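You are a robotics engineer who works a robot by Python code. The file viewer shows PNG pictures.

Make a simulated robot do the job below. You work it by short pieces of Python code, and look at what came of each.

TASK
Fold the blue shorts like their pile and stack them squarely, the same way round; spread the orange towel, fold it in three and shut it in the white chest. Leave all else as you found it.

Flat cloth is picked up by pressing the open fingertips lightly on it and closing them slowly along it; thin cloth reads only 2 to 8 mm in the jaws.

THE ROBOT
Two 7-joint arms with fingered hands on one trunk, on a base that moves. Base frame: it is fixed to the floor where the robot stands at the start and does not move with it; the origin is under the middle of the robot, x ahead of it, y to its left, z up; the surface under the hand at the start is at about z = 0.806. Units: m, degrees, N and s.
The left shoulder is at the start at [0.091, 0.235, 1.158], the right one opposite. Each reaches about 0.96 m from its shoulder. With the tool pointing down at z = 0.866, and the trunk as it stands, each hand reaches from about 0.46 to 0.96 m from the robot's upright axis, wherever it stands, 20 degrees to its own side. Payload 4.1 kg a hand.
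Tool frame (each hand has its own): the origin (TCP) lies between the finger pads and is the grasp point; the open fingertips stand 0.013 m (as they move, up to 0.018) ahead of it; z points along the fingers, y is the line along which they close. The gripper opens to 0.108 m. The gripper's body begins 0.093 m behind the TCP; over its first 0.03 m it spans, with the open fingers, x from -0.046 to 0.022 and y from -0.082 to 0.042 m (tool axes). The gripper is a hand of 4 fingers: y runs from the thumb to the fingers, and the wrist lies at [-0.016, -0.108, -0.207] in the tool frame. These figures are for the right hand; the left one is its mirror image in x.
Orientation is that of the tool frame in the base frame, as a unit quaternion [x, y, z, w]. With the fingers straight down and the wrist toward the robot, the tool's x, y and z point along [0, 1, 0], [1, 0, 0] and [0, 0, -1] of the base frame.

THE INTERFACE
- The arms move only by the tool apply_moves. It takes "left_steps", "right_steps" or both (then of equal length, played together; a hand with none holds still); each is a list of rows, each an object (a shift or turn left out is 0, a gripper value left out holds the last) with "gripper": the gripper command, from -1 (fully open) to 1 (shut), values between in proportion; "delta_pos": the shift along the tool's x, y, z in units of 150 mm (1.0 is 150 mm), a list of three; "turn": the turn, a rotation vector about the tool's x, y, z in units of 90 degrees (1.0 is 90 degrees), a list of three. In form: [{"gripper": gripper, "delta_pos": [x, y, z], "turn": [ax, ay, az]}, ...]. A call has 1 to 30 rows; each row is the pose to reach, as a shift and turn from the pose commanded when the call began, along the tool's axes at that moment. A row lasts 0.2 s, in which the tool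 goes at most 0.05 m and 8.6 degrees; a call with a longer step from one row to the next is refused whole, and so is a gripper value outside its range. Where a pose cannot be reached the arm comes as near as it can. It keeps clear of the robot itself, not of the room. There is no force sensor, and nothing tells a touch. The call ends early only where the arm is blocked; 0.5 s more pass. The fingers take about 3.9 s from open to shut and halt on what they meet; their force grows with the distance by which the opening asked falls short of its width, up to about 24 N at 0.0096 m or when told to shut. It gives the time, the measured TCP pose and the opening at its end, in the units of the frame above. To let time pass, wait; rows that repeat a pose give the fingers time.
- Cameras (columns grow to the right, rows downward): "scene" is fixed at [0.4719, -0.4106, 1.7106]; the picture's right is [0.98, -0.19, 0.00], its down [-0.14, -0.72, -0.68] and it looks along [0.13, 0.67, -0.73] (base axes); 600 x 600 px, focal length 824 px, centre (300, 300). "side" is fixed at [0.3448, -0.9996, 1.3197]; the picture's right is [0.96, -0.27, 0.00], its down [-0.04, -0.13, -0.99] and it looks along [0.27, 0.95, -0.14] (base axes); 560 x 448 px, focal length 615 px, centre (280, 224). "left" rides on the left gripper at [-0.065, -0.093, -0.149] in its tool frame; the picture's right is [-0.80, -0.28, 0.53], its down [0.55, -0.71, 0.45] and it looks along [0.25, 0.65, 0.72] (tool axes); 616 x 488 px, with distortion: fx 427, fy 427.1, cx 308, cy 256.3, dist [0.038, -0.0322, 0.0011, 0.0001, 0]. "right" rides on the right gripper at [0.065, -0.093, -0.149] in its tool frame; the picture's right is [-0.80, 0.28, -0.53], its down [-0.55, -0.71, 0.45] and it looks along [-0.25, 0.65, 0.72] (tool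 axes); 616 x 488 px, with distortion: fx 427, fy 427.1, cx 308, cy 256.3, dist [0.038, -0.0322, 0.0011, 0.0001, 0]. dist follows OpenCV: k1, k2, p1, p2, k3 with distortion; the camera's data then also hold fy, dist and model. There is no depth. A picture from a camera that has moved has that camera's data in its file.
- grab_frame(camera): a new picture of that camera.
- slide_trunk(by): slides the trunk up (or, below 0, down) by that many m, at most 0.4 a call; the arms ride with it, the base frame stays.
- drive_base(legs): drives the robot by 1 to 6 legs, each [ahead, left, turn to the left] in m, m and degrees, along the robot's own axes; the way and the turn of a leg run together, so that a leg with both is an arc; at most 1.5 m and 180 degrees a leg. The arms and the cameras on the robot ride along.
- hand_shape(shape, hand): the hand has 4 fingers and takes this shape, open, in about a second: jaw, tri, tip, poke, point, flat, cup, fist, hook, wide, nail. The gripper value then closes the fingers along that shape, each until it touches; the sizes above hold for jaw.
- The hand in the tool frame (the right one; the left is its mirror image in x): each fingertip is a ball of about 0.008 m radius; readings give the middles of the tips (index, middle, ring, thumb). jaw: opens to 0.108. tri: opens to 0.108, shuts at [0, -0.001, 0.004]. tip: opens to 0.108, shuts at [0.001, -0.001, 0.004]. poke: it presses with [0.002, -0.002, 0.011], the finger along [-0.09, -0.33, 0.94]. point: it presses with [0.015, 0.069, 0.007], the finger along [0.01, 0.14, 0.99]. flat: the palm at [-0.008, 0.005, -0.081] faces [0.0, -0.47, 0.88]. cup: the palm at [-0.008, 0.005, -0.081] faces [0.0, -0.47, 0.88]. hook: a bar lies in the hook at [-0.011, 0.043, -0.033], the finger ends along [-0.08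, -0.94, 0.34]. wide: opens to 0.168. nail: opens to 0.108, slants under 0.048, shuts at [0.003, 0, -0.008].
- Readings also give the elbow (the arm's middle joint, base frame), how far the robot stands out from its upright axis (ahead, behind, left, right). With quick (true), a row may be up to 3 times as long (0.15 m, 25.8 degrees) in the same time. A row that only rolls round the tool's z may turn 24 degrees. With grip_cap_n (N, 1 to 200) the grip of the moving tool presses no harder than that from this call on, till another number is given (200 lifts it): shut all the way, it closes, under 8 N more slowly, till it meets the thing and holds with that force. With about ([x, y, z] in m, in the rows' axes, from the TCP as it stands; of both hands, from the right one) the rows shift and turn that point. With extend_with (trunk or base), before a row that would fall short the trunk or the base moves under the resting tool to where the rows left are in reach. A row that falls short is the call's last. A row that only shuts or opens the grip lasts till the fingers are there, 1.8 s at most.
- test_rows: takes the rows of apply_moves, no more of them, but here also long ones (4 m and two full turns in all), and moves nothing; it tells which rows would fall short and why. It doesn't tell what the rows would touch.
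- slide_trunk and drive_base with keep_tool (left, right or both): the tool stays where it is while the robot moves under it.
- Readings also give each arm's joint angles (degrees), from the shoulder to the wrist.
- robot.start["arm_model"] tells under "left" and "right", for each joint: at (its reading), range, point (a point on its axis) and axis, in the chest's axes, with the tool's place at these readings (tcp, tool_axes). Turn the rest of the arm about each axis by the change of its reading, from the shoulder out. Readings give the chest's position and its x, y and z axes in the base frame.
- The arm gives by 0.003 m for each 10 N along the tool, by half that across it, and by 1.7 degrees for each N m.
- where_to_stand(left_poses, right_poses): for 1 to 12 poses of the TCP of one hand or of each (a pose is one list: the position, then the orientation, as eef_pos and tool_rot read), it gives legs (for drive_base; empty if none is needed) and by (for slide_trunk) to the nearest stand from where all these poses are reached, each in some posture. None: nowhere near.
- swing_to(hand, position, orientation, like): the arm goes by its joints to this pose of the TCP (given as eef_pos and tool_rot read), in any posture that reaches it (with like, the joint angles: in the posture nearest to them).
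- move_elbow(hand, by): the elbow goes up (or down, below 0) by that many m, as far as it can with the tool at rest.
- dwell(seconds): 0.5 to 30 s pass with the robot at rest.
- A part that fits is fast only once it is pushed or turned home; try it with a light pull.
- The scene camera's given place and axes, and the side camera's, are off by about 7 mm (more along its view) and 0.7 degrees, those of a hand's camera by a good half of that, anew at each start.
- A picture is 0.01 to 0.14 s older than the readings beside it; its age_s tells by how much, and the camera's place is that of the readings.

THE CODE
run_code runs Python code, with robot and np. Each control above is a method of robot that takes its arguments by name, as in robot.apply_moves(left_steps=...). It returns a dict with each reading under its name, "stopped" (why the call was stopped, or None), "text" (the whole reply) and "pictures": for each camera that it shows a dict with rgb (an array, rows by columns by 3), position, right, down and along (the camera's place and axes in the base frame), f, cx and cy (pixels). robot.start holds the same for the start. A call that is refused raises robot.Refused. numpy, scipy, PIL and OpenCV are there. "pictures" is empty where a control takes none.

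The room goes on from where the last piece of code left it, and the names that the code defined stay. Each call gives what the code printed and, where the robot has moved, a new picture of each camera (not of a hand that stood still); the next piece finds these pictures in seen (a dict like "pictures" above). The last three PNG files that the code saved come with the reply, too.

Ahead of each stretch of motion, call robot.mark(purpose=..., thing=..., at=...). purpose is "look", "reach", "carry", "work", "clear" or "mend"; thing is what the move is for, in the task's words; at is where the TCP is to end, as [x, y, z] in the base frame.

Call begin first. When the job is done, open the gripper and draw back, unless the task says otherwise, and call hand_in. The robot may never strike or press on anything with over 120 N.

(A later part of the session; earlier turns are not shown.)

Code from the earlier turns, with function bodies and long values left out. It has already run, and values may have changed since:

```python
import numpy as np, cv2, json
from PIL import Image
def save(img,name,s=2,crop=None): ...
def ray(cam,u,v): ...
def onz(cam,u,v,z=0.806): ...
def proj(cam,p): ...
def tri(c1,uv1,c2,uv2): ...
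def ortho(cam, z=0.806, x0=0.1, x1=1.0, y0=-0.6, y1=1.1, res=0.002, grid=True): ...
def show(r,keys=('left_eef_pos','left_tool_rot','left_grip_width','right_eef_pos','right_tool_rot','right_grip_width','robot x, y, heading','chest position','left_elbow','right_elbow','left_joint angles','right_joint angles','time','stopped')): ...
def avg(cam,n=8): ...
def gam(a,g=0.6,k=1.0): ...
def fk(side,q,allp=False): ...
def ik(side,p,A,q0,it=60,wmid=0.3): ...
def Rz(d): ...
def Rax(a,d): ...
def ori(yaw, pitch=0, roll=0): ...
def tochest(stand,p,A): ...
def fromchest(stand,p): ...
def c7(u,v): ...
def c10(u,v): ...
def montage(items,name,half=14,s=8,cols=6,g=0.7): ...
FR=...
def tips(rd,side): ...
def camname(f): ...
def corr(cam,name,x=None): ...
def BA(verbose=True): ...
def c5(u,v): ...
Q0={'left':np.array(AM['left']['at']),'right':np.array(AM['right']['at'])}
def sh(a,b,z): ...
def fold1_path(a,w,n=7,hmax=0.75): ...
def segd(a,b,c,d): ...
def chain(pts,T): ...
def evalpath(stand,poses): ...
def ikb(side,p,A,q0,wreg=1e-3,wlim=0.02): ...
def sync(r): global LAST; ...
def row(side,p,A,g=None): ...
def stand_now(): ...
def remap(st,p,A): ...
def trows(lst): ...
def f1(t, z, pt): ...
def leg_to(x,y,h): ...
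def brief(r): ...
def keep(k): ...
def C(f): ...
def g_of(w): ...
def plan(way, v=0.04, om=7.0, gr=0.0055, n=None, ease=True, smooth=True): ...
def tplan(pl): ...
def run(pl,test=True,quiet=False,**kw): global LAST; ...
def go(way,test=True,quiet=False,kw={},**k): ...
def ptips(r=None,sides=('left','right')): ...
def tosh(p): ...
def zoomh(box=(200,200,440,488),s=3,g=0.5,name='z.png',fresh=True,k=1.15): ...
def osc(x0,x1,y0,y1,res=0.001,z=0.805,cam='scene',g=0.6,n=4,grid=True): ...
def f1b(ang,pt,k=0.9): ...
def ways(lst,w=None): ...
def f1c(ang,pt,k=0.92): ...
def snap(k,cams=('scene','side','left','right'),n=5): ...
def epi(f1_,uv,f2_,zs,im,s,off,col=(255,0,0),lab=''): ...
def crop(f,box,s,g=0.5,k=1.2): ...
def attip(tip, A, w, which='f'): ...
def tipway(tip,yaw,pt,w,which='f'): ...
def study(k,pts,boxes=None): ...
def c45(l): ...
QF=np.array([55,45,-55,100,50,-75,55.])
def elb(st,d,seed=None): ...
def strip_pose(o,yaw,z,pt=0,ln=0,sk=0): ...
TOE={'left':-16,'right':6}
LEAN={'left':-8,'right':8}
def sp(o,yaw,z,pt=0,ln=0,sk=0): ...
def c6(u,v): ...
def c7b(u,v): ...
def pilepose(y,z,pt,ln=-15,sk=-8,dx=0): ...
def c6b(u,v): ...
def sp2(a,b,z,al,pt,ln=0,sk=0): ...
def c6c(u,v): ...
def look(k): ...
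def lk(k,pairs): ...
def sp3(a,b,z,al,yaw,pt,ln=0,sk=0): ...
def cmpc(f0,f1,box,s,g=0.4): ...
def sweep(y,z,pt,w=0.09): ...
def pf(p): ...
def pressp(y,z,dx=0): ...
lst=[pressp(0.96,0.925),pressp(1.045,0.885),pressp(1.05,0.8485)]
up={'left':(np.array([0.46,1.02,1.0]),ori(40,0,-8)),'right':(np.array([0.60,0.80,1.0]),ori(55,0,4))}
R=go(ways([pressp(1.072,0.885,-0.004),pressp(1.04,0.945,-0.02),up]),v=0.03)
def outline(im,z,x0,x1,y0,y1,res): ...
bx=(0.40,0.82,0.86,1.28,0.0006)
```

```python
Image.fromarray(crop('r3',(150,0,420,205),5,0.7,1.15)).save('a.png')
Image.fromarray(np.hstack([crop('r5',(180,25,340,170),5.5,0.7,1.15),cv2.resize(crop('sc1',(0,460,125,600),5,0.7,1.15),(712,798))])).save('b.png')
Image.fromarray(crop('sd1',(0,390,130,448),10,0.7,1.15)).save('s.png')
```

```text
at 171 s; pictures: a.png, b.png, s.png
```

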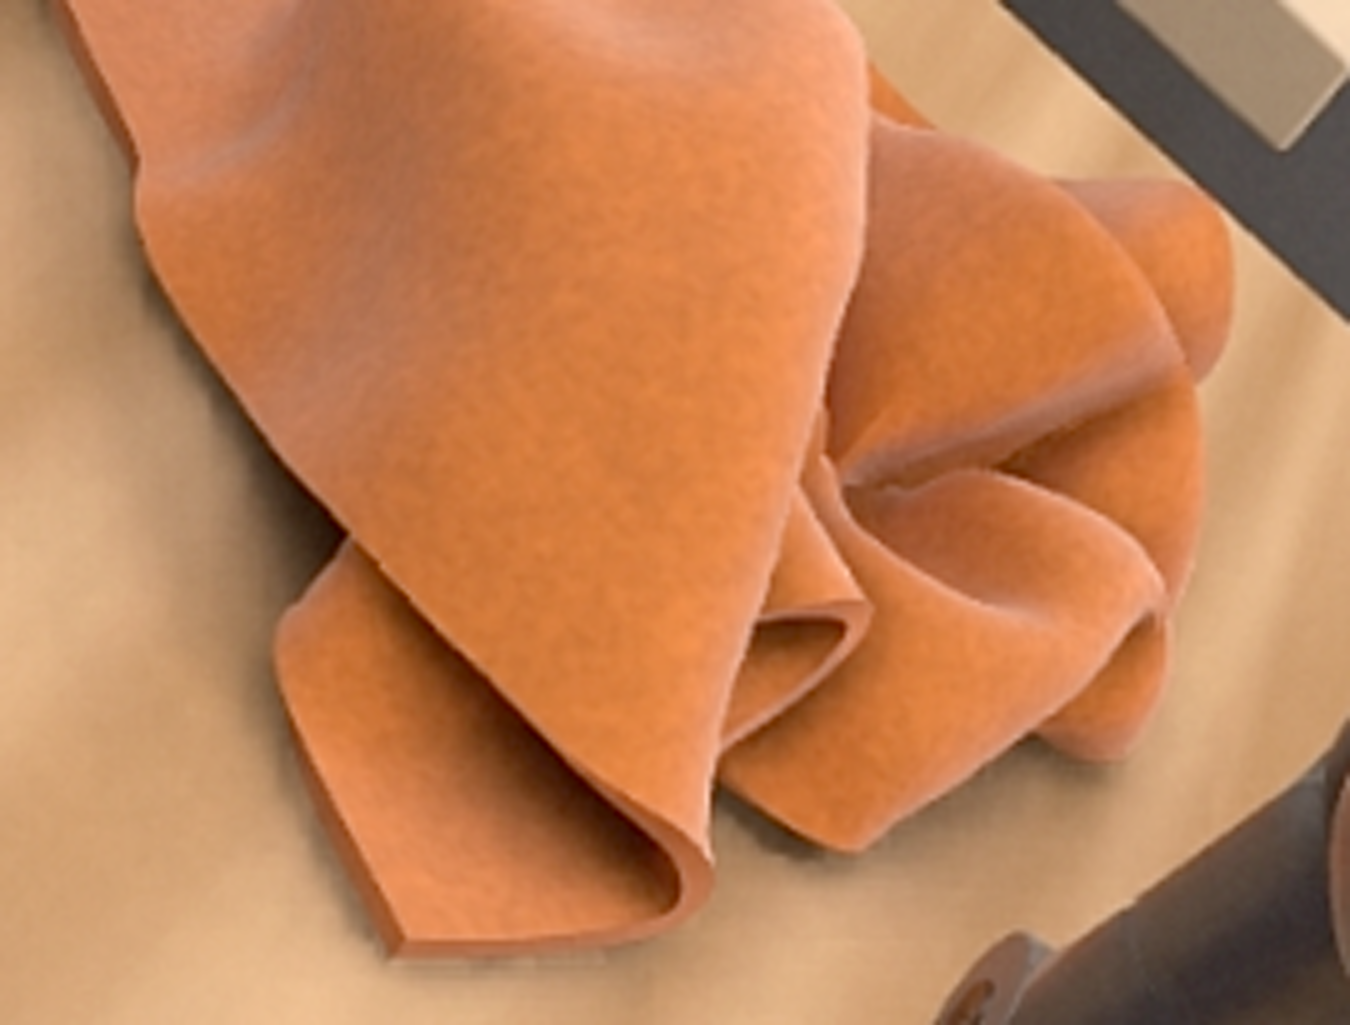

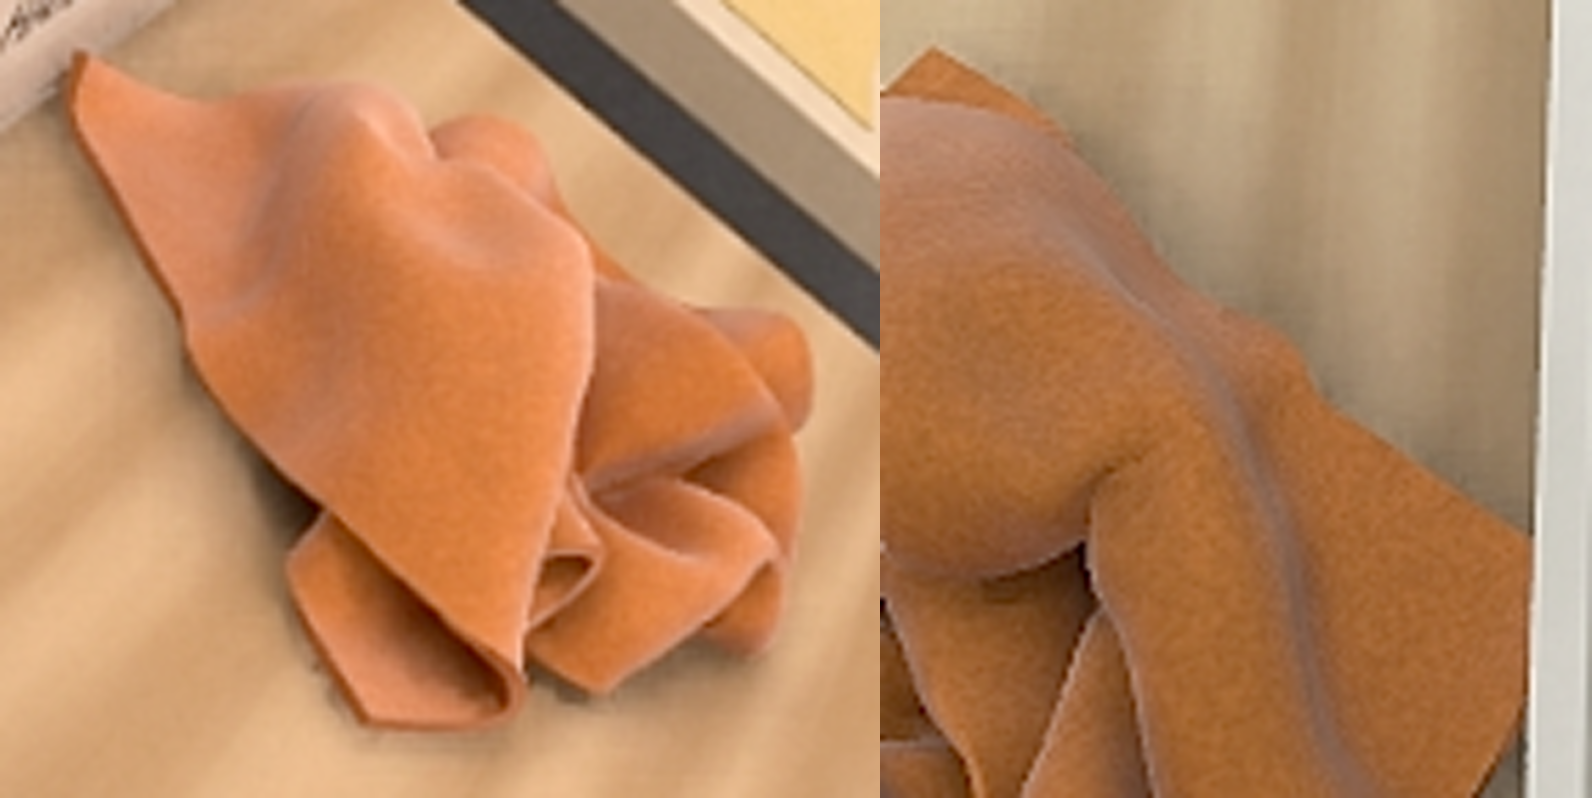

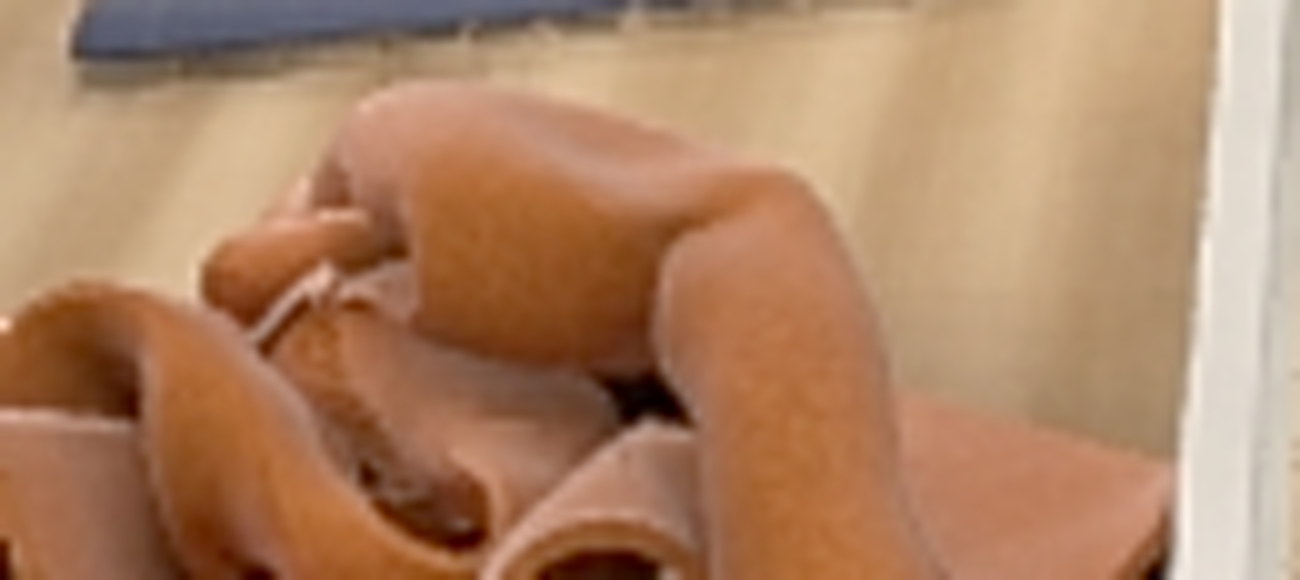

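```python
snap(30,('scene','side'),8)
save(np.hstack([gam(FR['sc30']['rgb'],0.6,1.1)[:600], np.pad(gam(FR['sd30']['rgb'],0.6,1.1),((0,152),(0,0),(0,0)))]),'a.png',1.5)
a=np.vstack([np.hstack([gam(FR[f]['rgb'],0.6,1.1) for f in ('r2','r3')]),np.hstack([gam(FR[f]['rgb'],0.6,1.1) for f in ('r4','r5')])])
save(a,'b.png',1.3)
a=np.vstack([np.hstack([gam(FR[f]['rgb'],0.6,1.1) for f in ('r0','r1')]),np.hstack([gam(FR[f]['rgb'],0.6,1.1) for f in ('l0','l1')])])
save(a,'c.png',1.3)
```

```text
at 171 s; pictures: a.png, b.png, c.png
```

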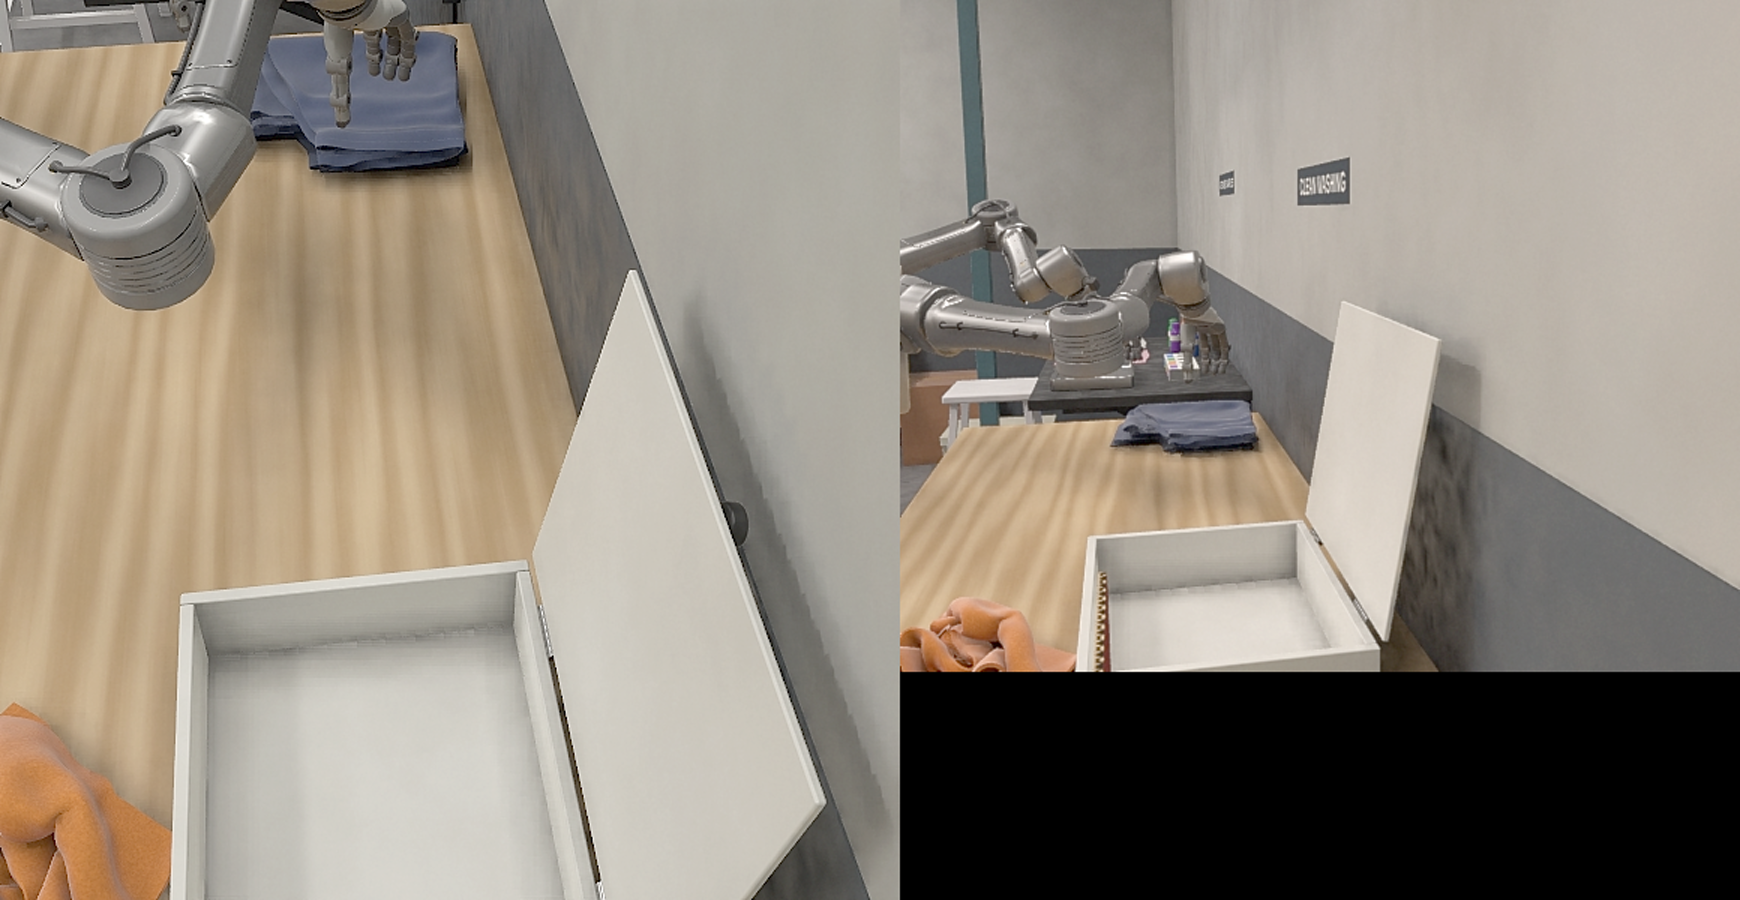

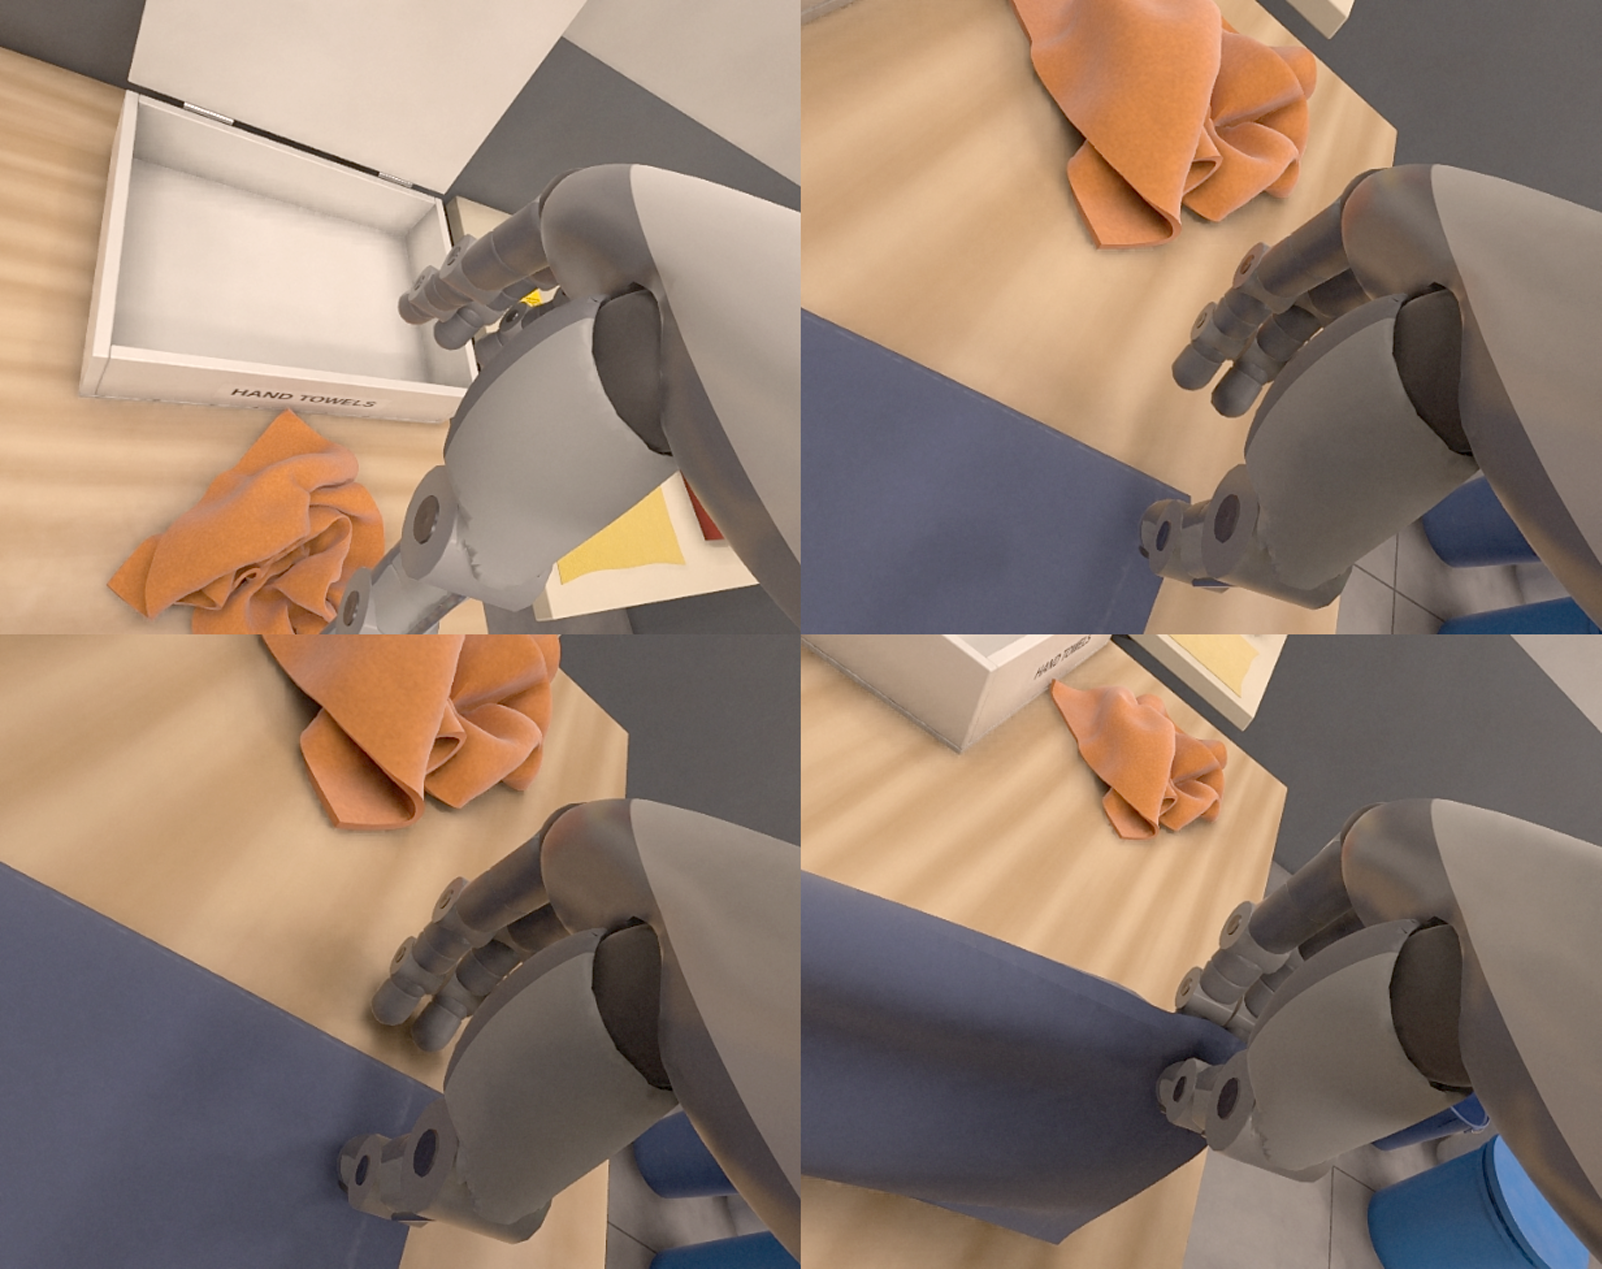

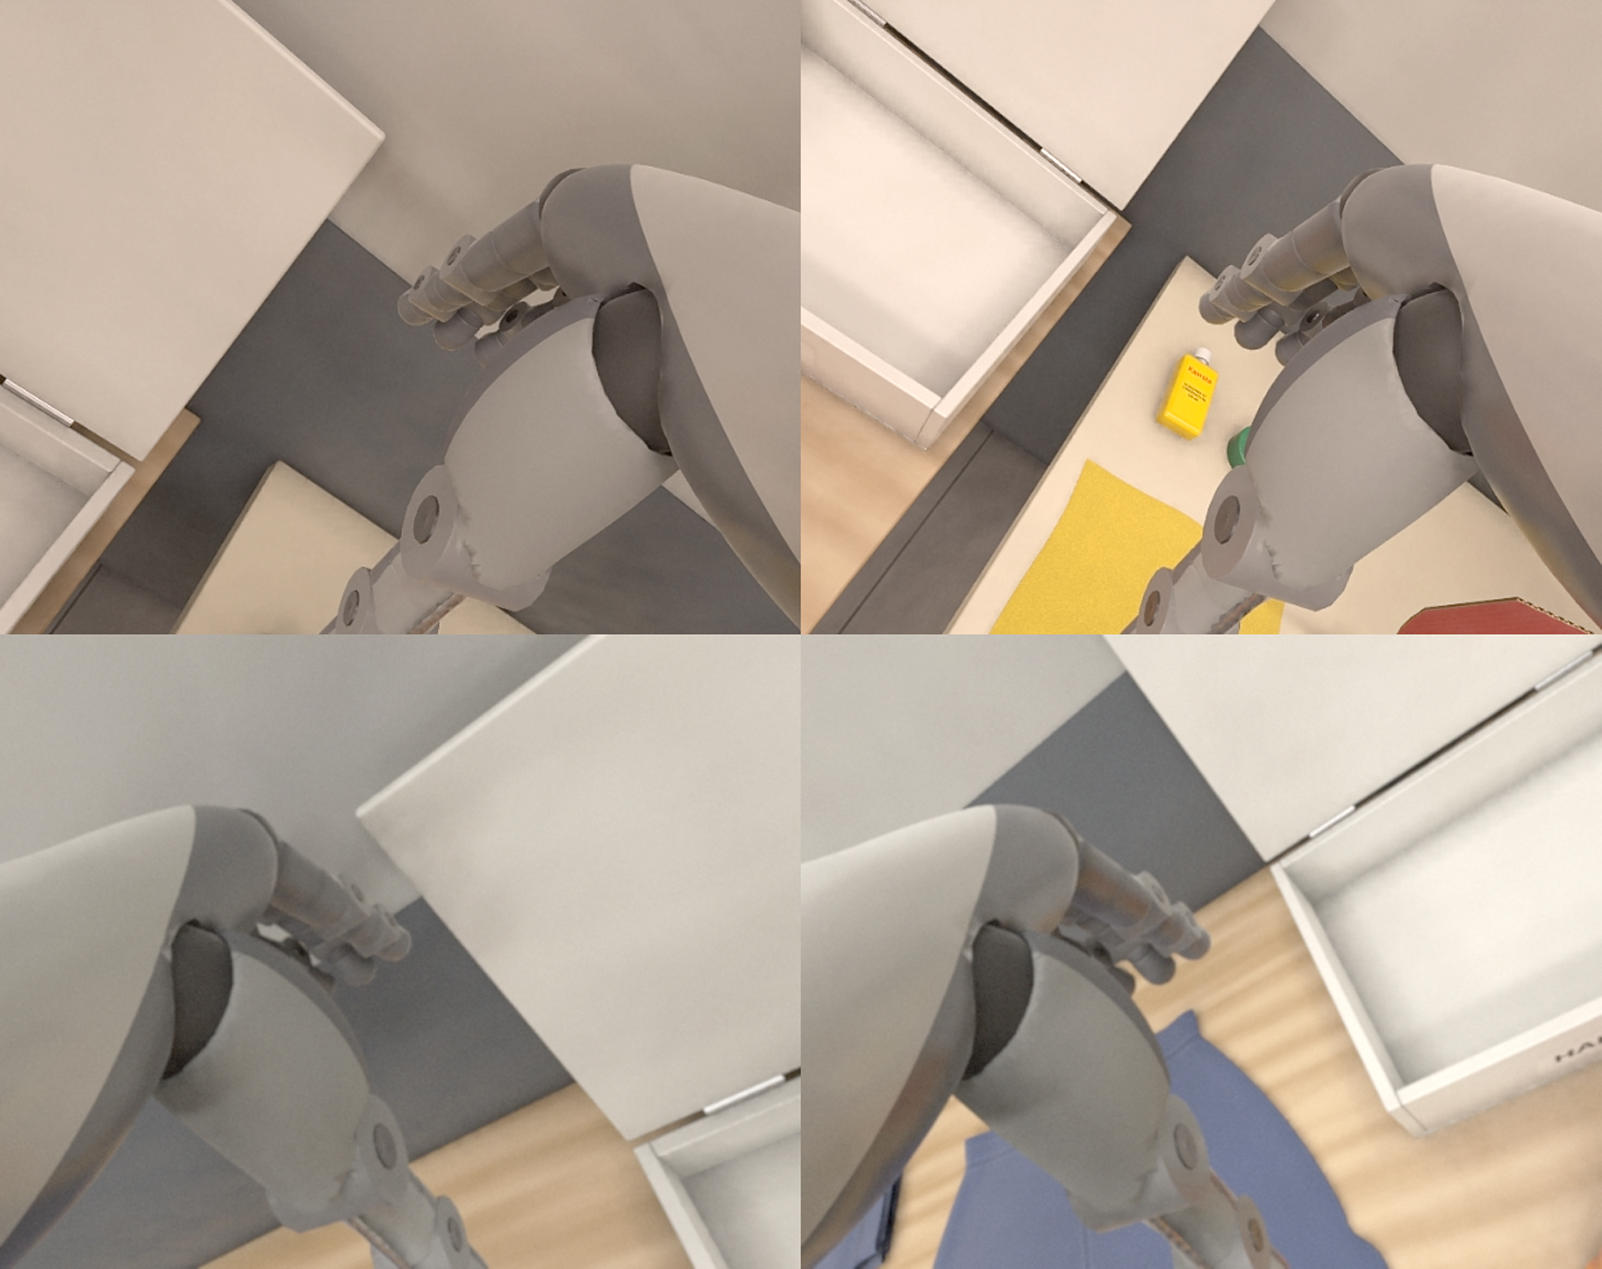

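```python
save(crop('r2',(60,290,320,488),5,0.8,1.0),'a.png',1)
save(np.vstack([crop('r3',(140,0,420,210),4,0.8,1.0),crop('r4',(170,0,450,170),4,0.8,1.0)]),'b.png',1)
save(np.hstack([crop('r5',(170,10,350,170),5,0.8,1.0),crop('sc30',(0,440,140,600),5,0.7,1.1)]),'c.png',1)
for f in ('r2','r3','r4','r5'): print(f,np.round(C(f)['position'],3))
```

```text
r2 [0.161 0.281 1.321]
r3 [0.225 0.398 1.   ]
r4 [0.225 0.401 0.961]
r5 [0.255 0.674 1.137]
at 171 s; pictures: a.png, b.png, c.png
```

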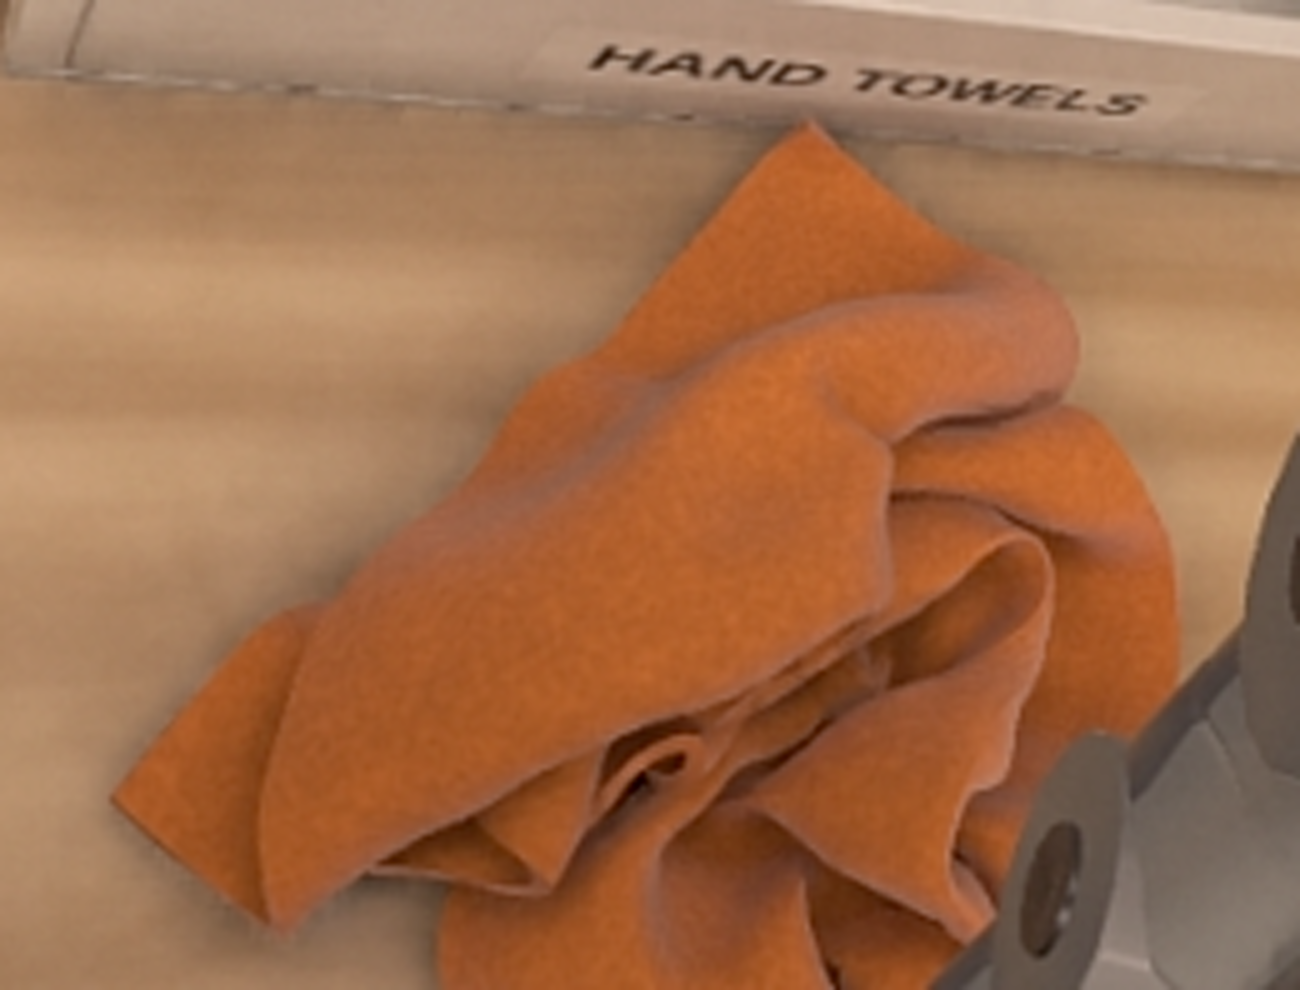

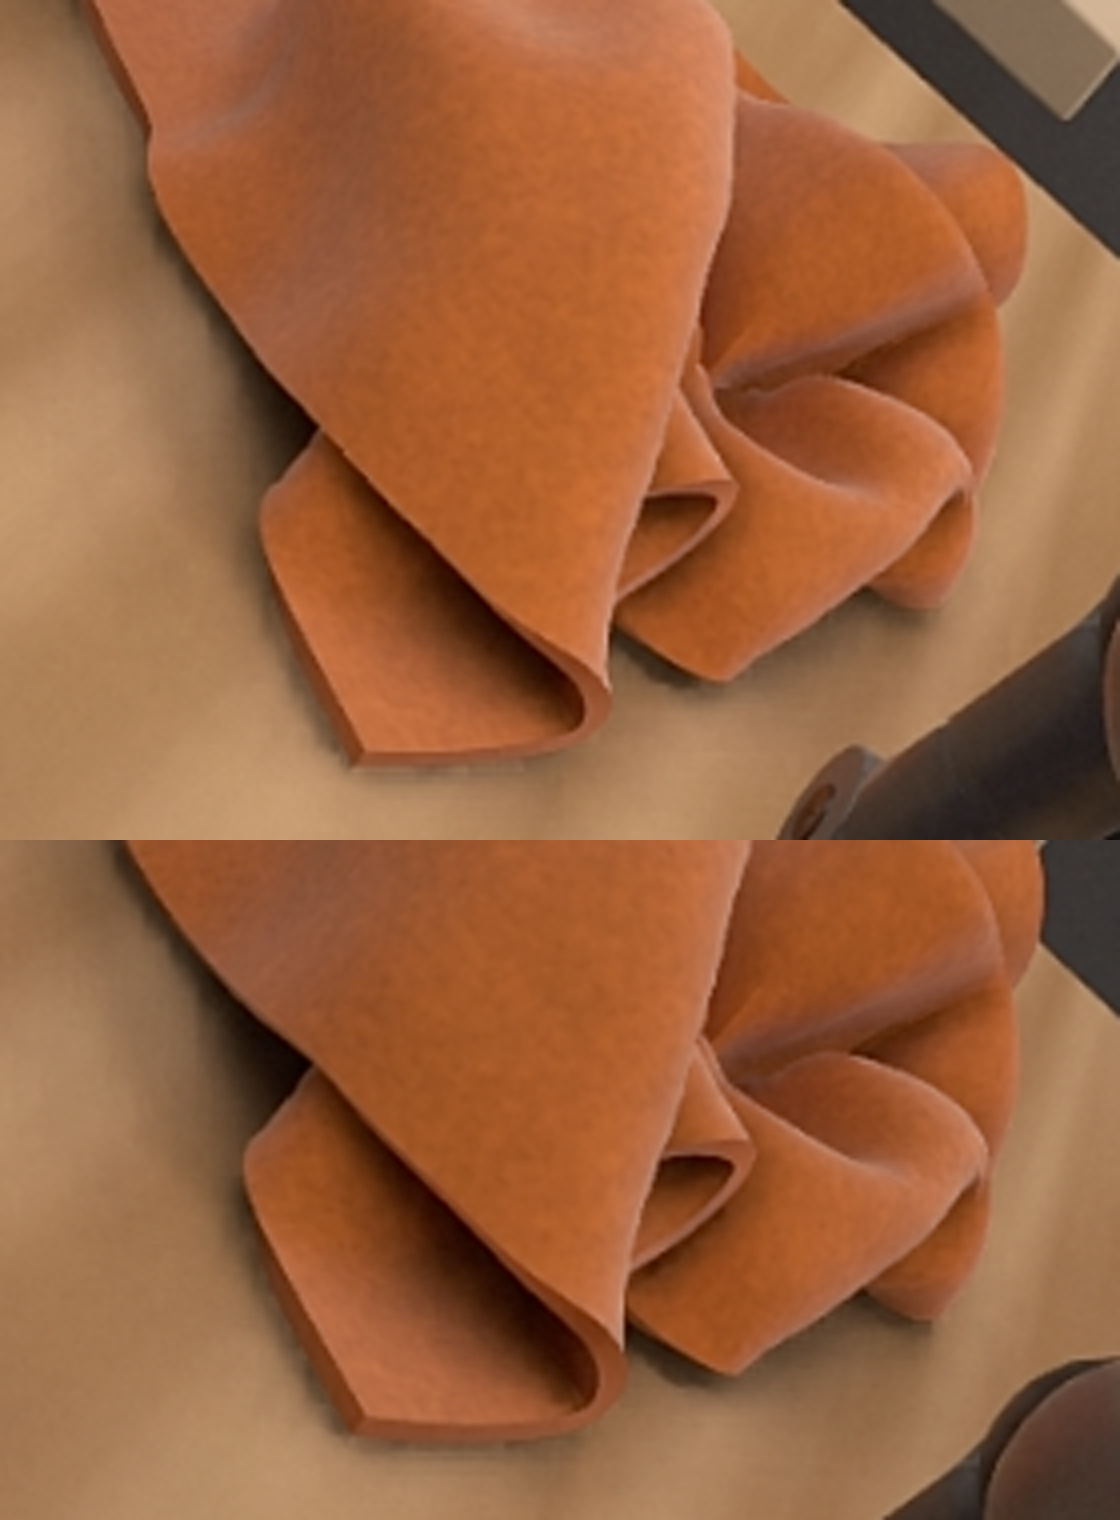

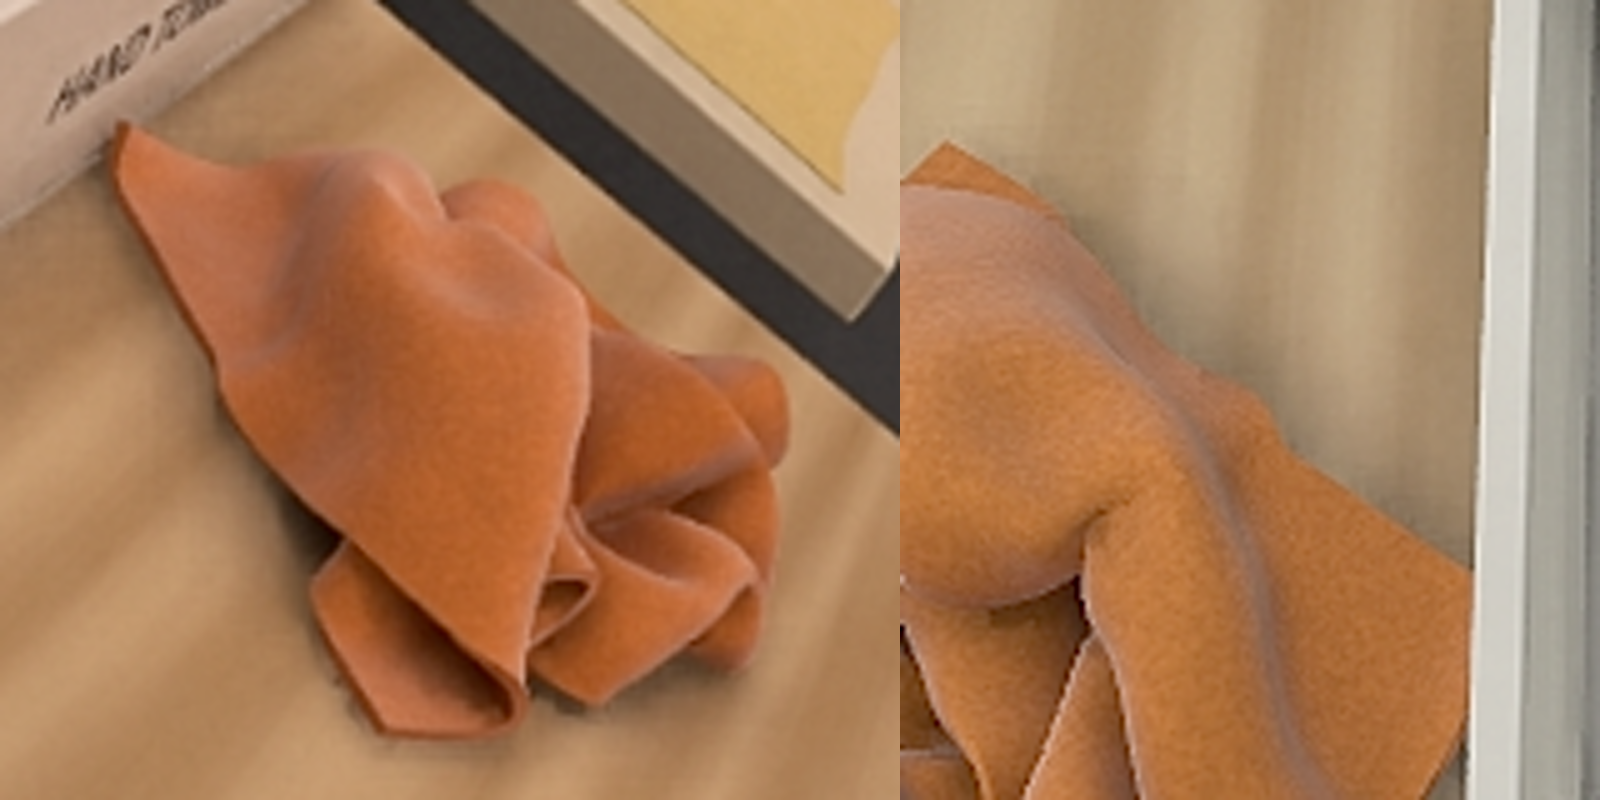

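```python
ims=[gam(ortho(C(f),z,0.08,0.40,-0.08,0.26,0.0005),0.8,1.0) for f,z in (('r2',0.806),('sc30',0.806))]
save(np.hstack(ims),'a.png',1.2)
ims=[gam(ortho(C(f),z,0.08,0.40,-0.08,0.26,0.0005),0.8,1.0) for f,z in (('r2',0.83),('sc30',0.83))]
save(np.hstack(ims),'b.png',1.2)
save(crop('sd30',(0,380,140,448),9,0.7,1.1),'c.png',1)
print(tri(C('r2'),(60+275/5,290+930/5),C('r3'),(140+605/4,700/4)))
print(tri(C('r2'),(60+275/5,290+930/5),C('r4'),(170+622/4,(1365-840)/4)))
print('B',tri(C('r2'),(60+110/5,290+800/5),C('r4'),(170+362/4,(1420-840)/4)))
print('A',tri(C('r2'),(60+812/5,290+120/5),C('r5'),(170+125/5,10+122/5)))
print('kink',tri(C('r2'),(60+280/5,290+615/5),C('r4'),(170+250/4,(1150-840)/4)))
print('2nd loop',tri(C('r2'),(60+548/5,290+890/5),C('r4'),(170+750/4,(1145-840)/4)))
print('bump',tri(C('r2'),(60+540/5,290+375/5),C('r3'),(140+152/4,160/4)))
print(LAST['text'])
```

```text
(array([0.1808, 0.1809, 0.8174]), np.float64(0.0007190189388687707))
(array([0.1813, 0.1809, 0.8179]), np.float64(0.001744407434969161))
B (array([0.2102, 0.2092, 0.8043]), np.float64(0.000480373672432924))
A (array([0.3503, 0.0498, 0.815 ]), np.float64(0.0018241021562478974))
kink (array([0.2418, 0.1787, 0.8081]), np.float64(0.0014565054581755727))
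2nd loop (array([0.1789, 0.1322, 0.8329]), np.float64(0.0020594967218484344))
bump (array([0.2888, 0.1225, 0.8096]), np.float64(0.00030331411087415486))
time: 170.9
left_eef_pos: [0.4596, 1.0194, 1.0001]
left_tool_rot: [0.422, 0.904, -0.031, 0.064]
left_grip_width: 0.0886
left_shape: jaw
left_fingertips: [[-0.0088, 0.052, 0.0036], [0.0098, 0.0521, 0.0042], [0.0278, 0.053, 0.0018], [0.0061, -0.0514, 0.0014]]
left_joint angles: [105.8, 32.4, -91.2, 121.1, 64.3, -83.9, 131.9]
left_elbow: [0.205, 1.289, 1.288]
right_eef_pos: [0.5991, 0.8002, 0.9991]
right_tool_rot: [0.3, 0.953, 0.011, -0.034]
right_grip_width: 0.0892
right_shape: jaw
right_fingertips: [[0.0088, 0.0522, 0.0036], [-0.0099, 0.0535, 0.0044], [-0.0285, 0.0531, 0.0002], [-0.0059, -0.0519, 0.0034]]
right_joint angles: [40.6, 80.7, -27.3, 120.9, 83.9, -65.1, 21.0]
right_elbow: [0.375, 0.412, 1.131]
left joints allow a turn about the tool's z of: [80.0, -60.0]
right joints allow a turn about the tool's z of: [150.0, -190.0]
trunk travel left (down, up): [-0.65, 0.29]
robot x, y, heading: [-0.0865, 0.848, 26.0]
stands out: [0.68, 0.29, 0.34, 0.67]
chest position: [-0.0822, 0.8495, 1.1425]
chest axes: [[0.8999, 0.4361, -0.004], [-0.4361, 0.8999, 0.0019], [0.0044, 0.0, 1.0]]
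at 171 s; pictures: a.png, b.png, c.png
```

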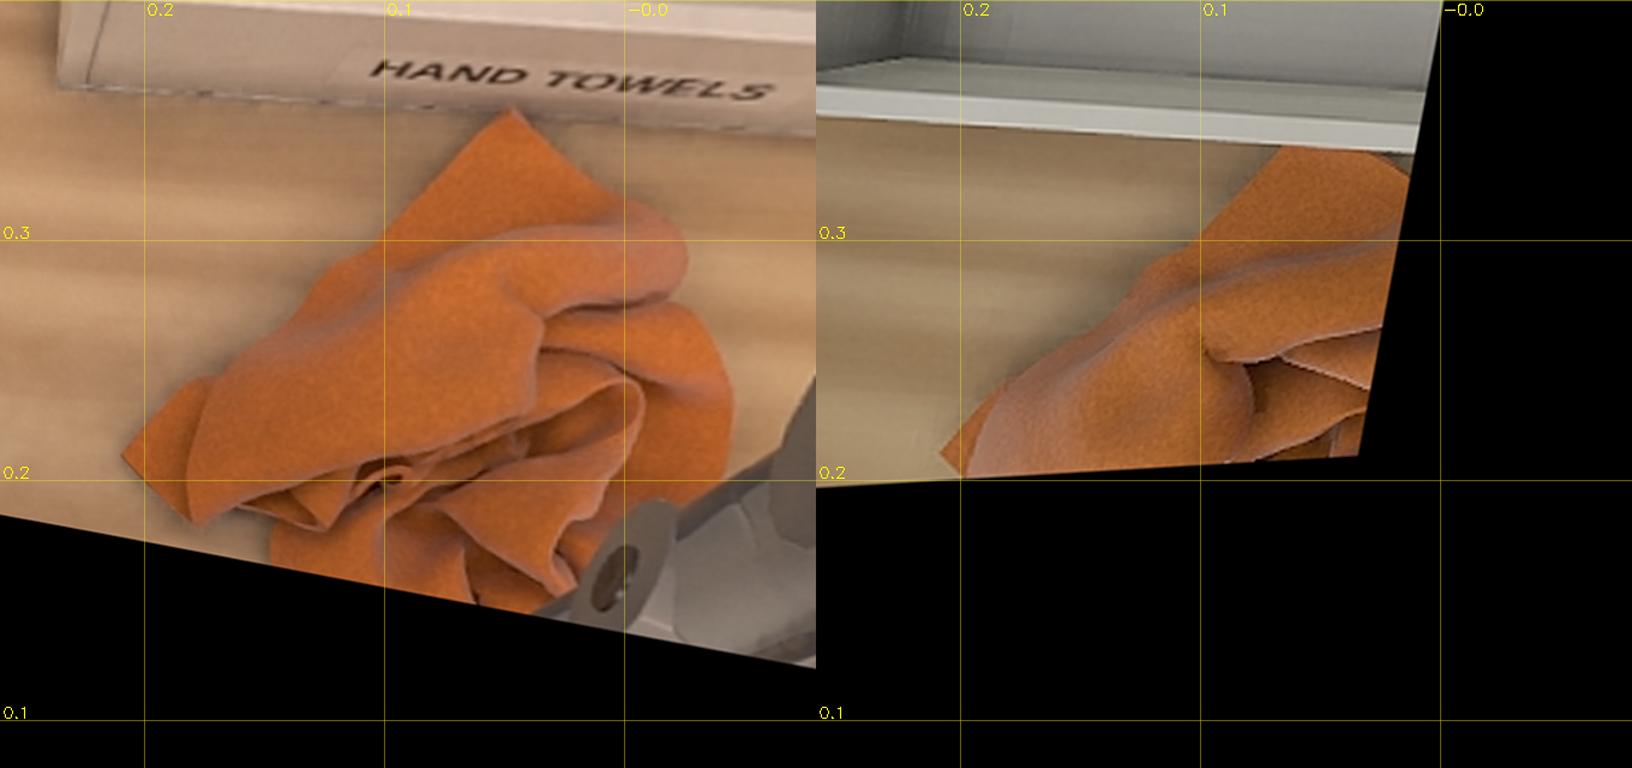

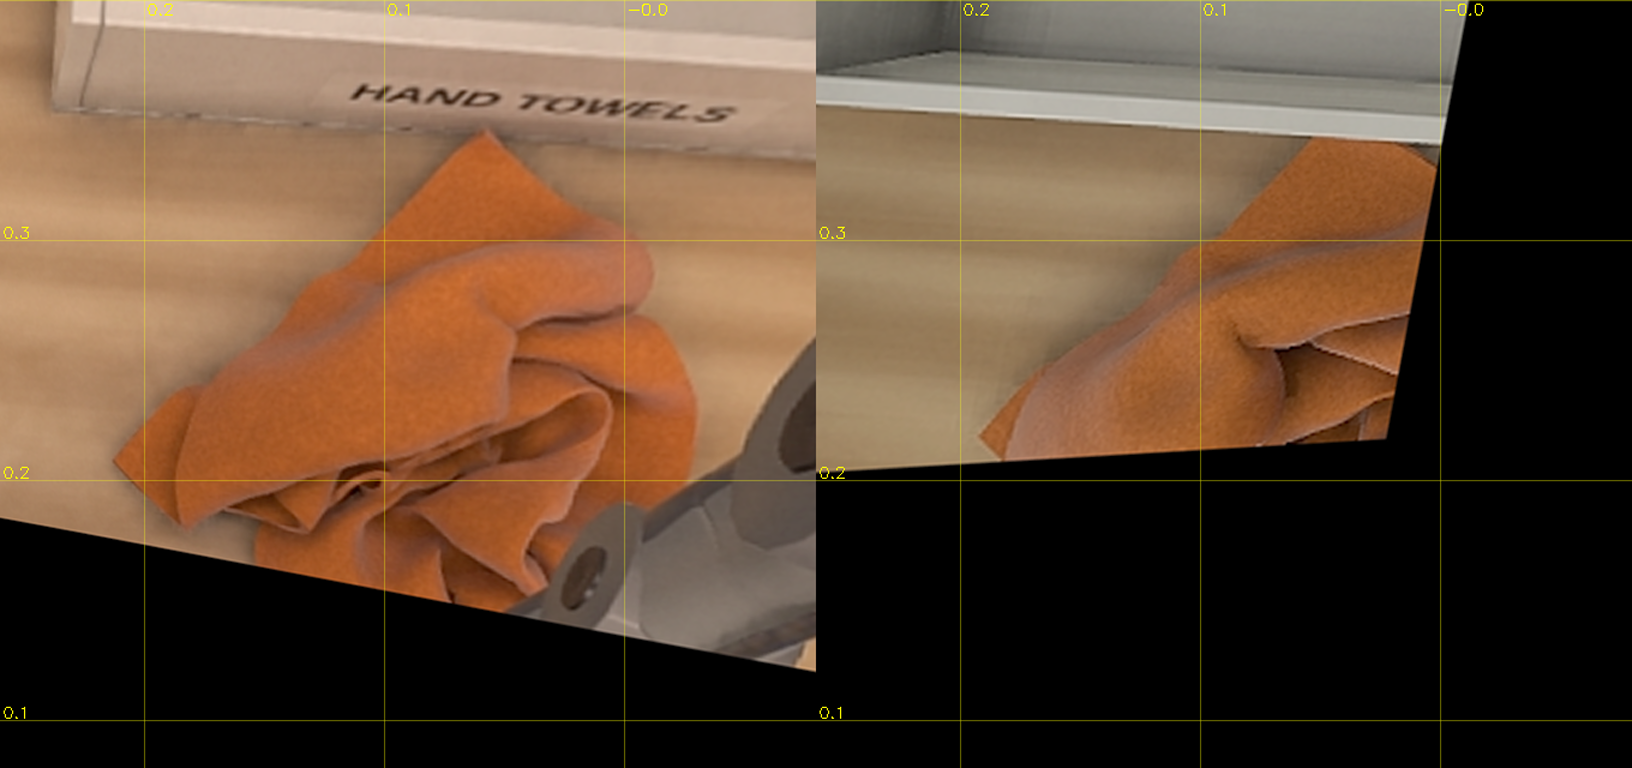

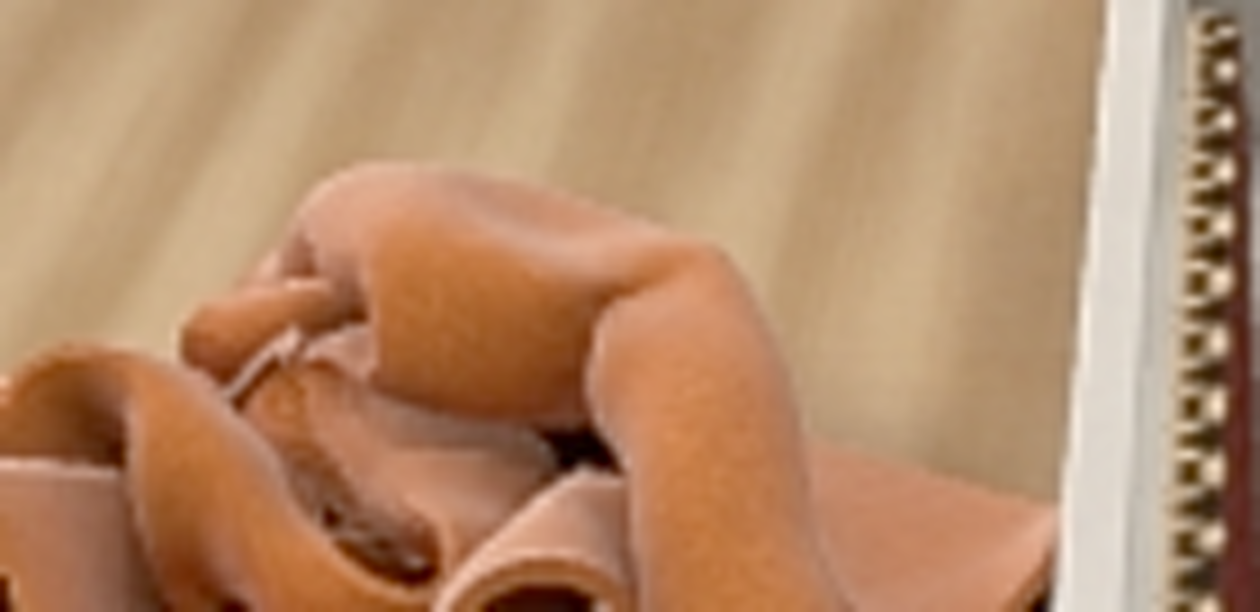

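```python
save(np.hstack([crop('r1',(400,380,616,488),4,0.7,1.0)[:432,:864],crop('r2',(380,300,616,488),4,0.7,1.0)[200:632,:800]]),'a.png',1)
save(crop('sd30',(100,360,180,448),8,0.7,1.1),'b.png',1)
print(np.round(C('r1')['position'],3))
for uv in [(553,460),(480,470),(610,485)]:
    print(uv,tri(C('r1'),uv,C('sd30'),(135,381)))
for z in (0.6,0.7,0.8,0.9,1.0,1.1): print(z,np.round(onz(C('r1'),553,460,z),3),np.round(onz(C('sd30'),135,381,z),3),np.round(onz(C('r2'),540,415,z),3))
print(Q0,QF)
```

```text
[ 0.167 -0.17   1.321]
(553, 460) (array([ 0.3454, -0.4949,  1.1142]), np.float64(0.030112924930325947))
(480, 470) (array([ 0.3335, -0.4461,  1.0899]), np.float64(0.05881970050184664))
(610, 485) (array([ 0.3436, -0.5386,  1.1313]), np.float64(0.030771055068549387))
0.6 [ 0.726 -1.274  0.6  ] [0.404 0.828 0.6  ] [ 0.149 -0.975  0.6  ]
0.7 [ 0.649 -1.121  0.7  ] [0.395 0.575 0.7  ] [ 0.151 -0.8    0.7  ]
0.8 [ 0.571 -0.968  0.8  ] [0.386 0.321 0.8  ] [ 0.153 -0.626  0.8  ]
0.9 [ 0.493 -0.815  0.9  ] [0.378 0.068 0.9  ] [ 0.154 -0.452  0.9  ]
1.0 [ 0.416 -0.662  1.   ] [ 0.369 -0.186  1.   ] [ 0.156 -0.278  1.   ]
1.1 [ 0.338 -0.508  1.1  ] [ 0.36  -0.439  1.1  ] [ 0.158 -0.104  1.1  ]
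{'left': array([  72.56,   63.43,  -35.56,  119.42,   70.26, -101.54,   62.78]), 'right': array([  79.67,   68.42,  -34.92,  103.57, -104.07,  100.07, -132.67])} [ 55.  45. -55. 100.  50. -75.  55.]
at 171 s; pictures: a.png, b.png
```

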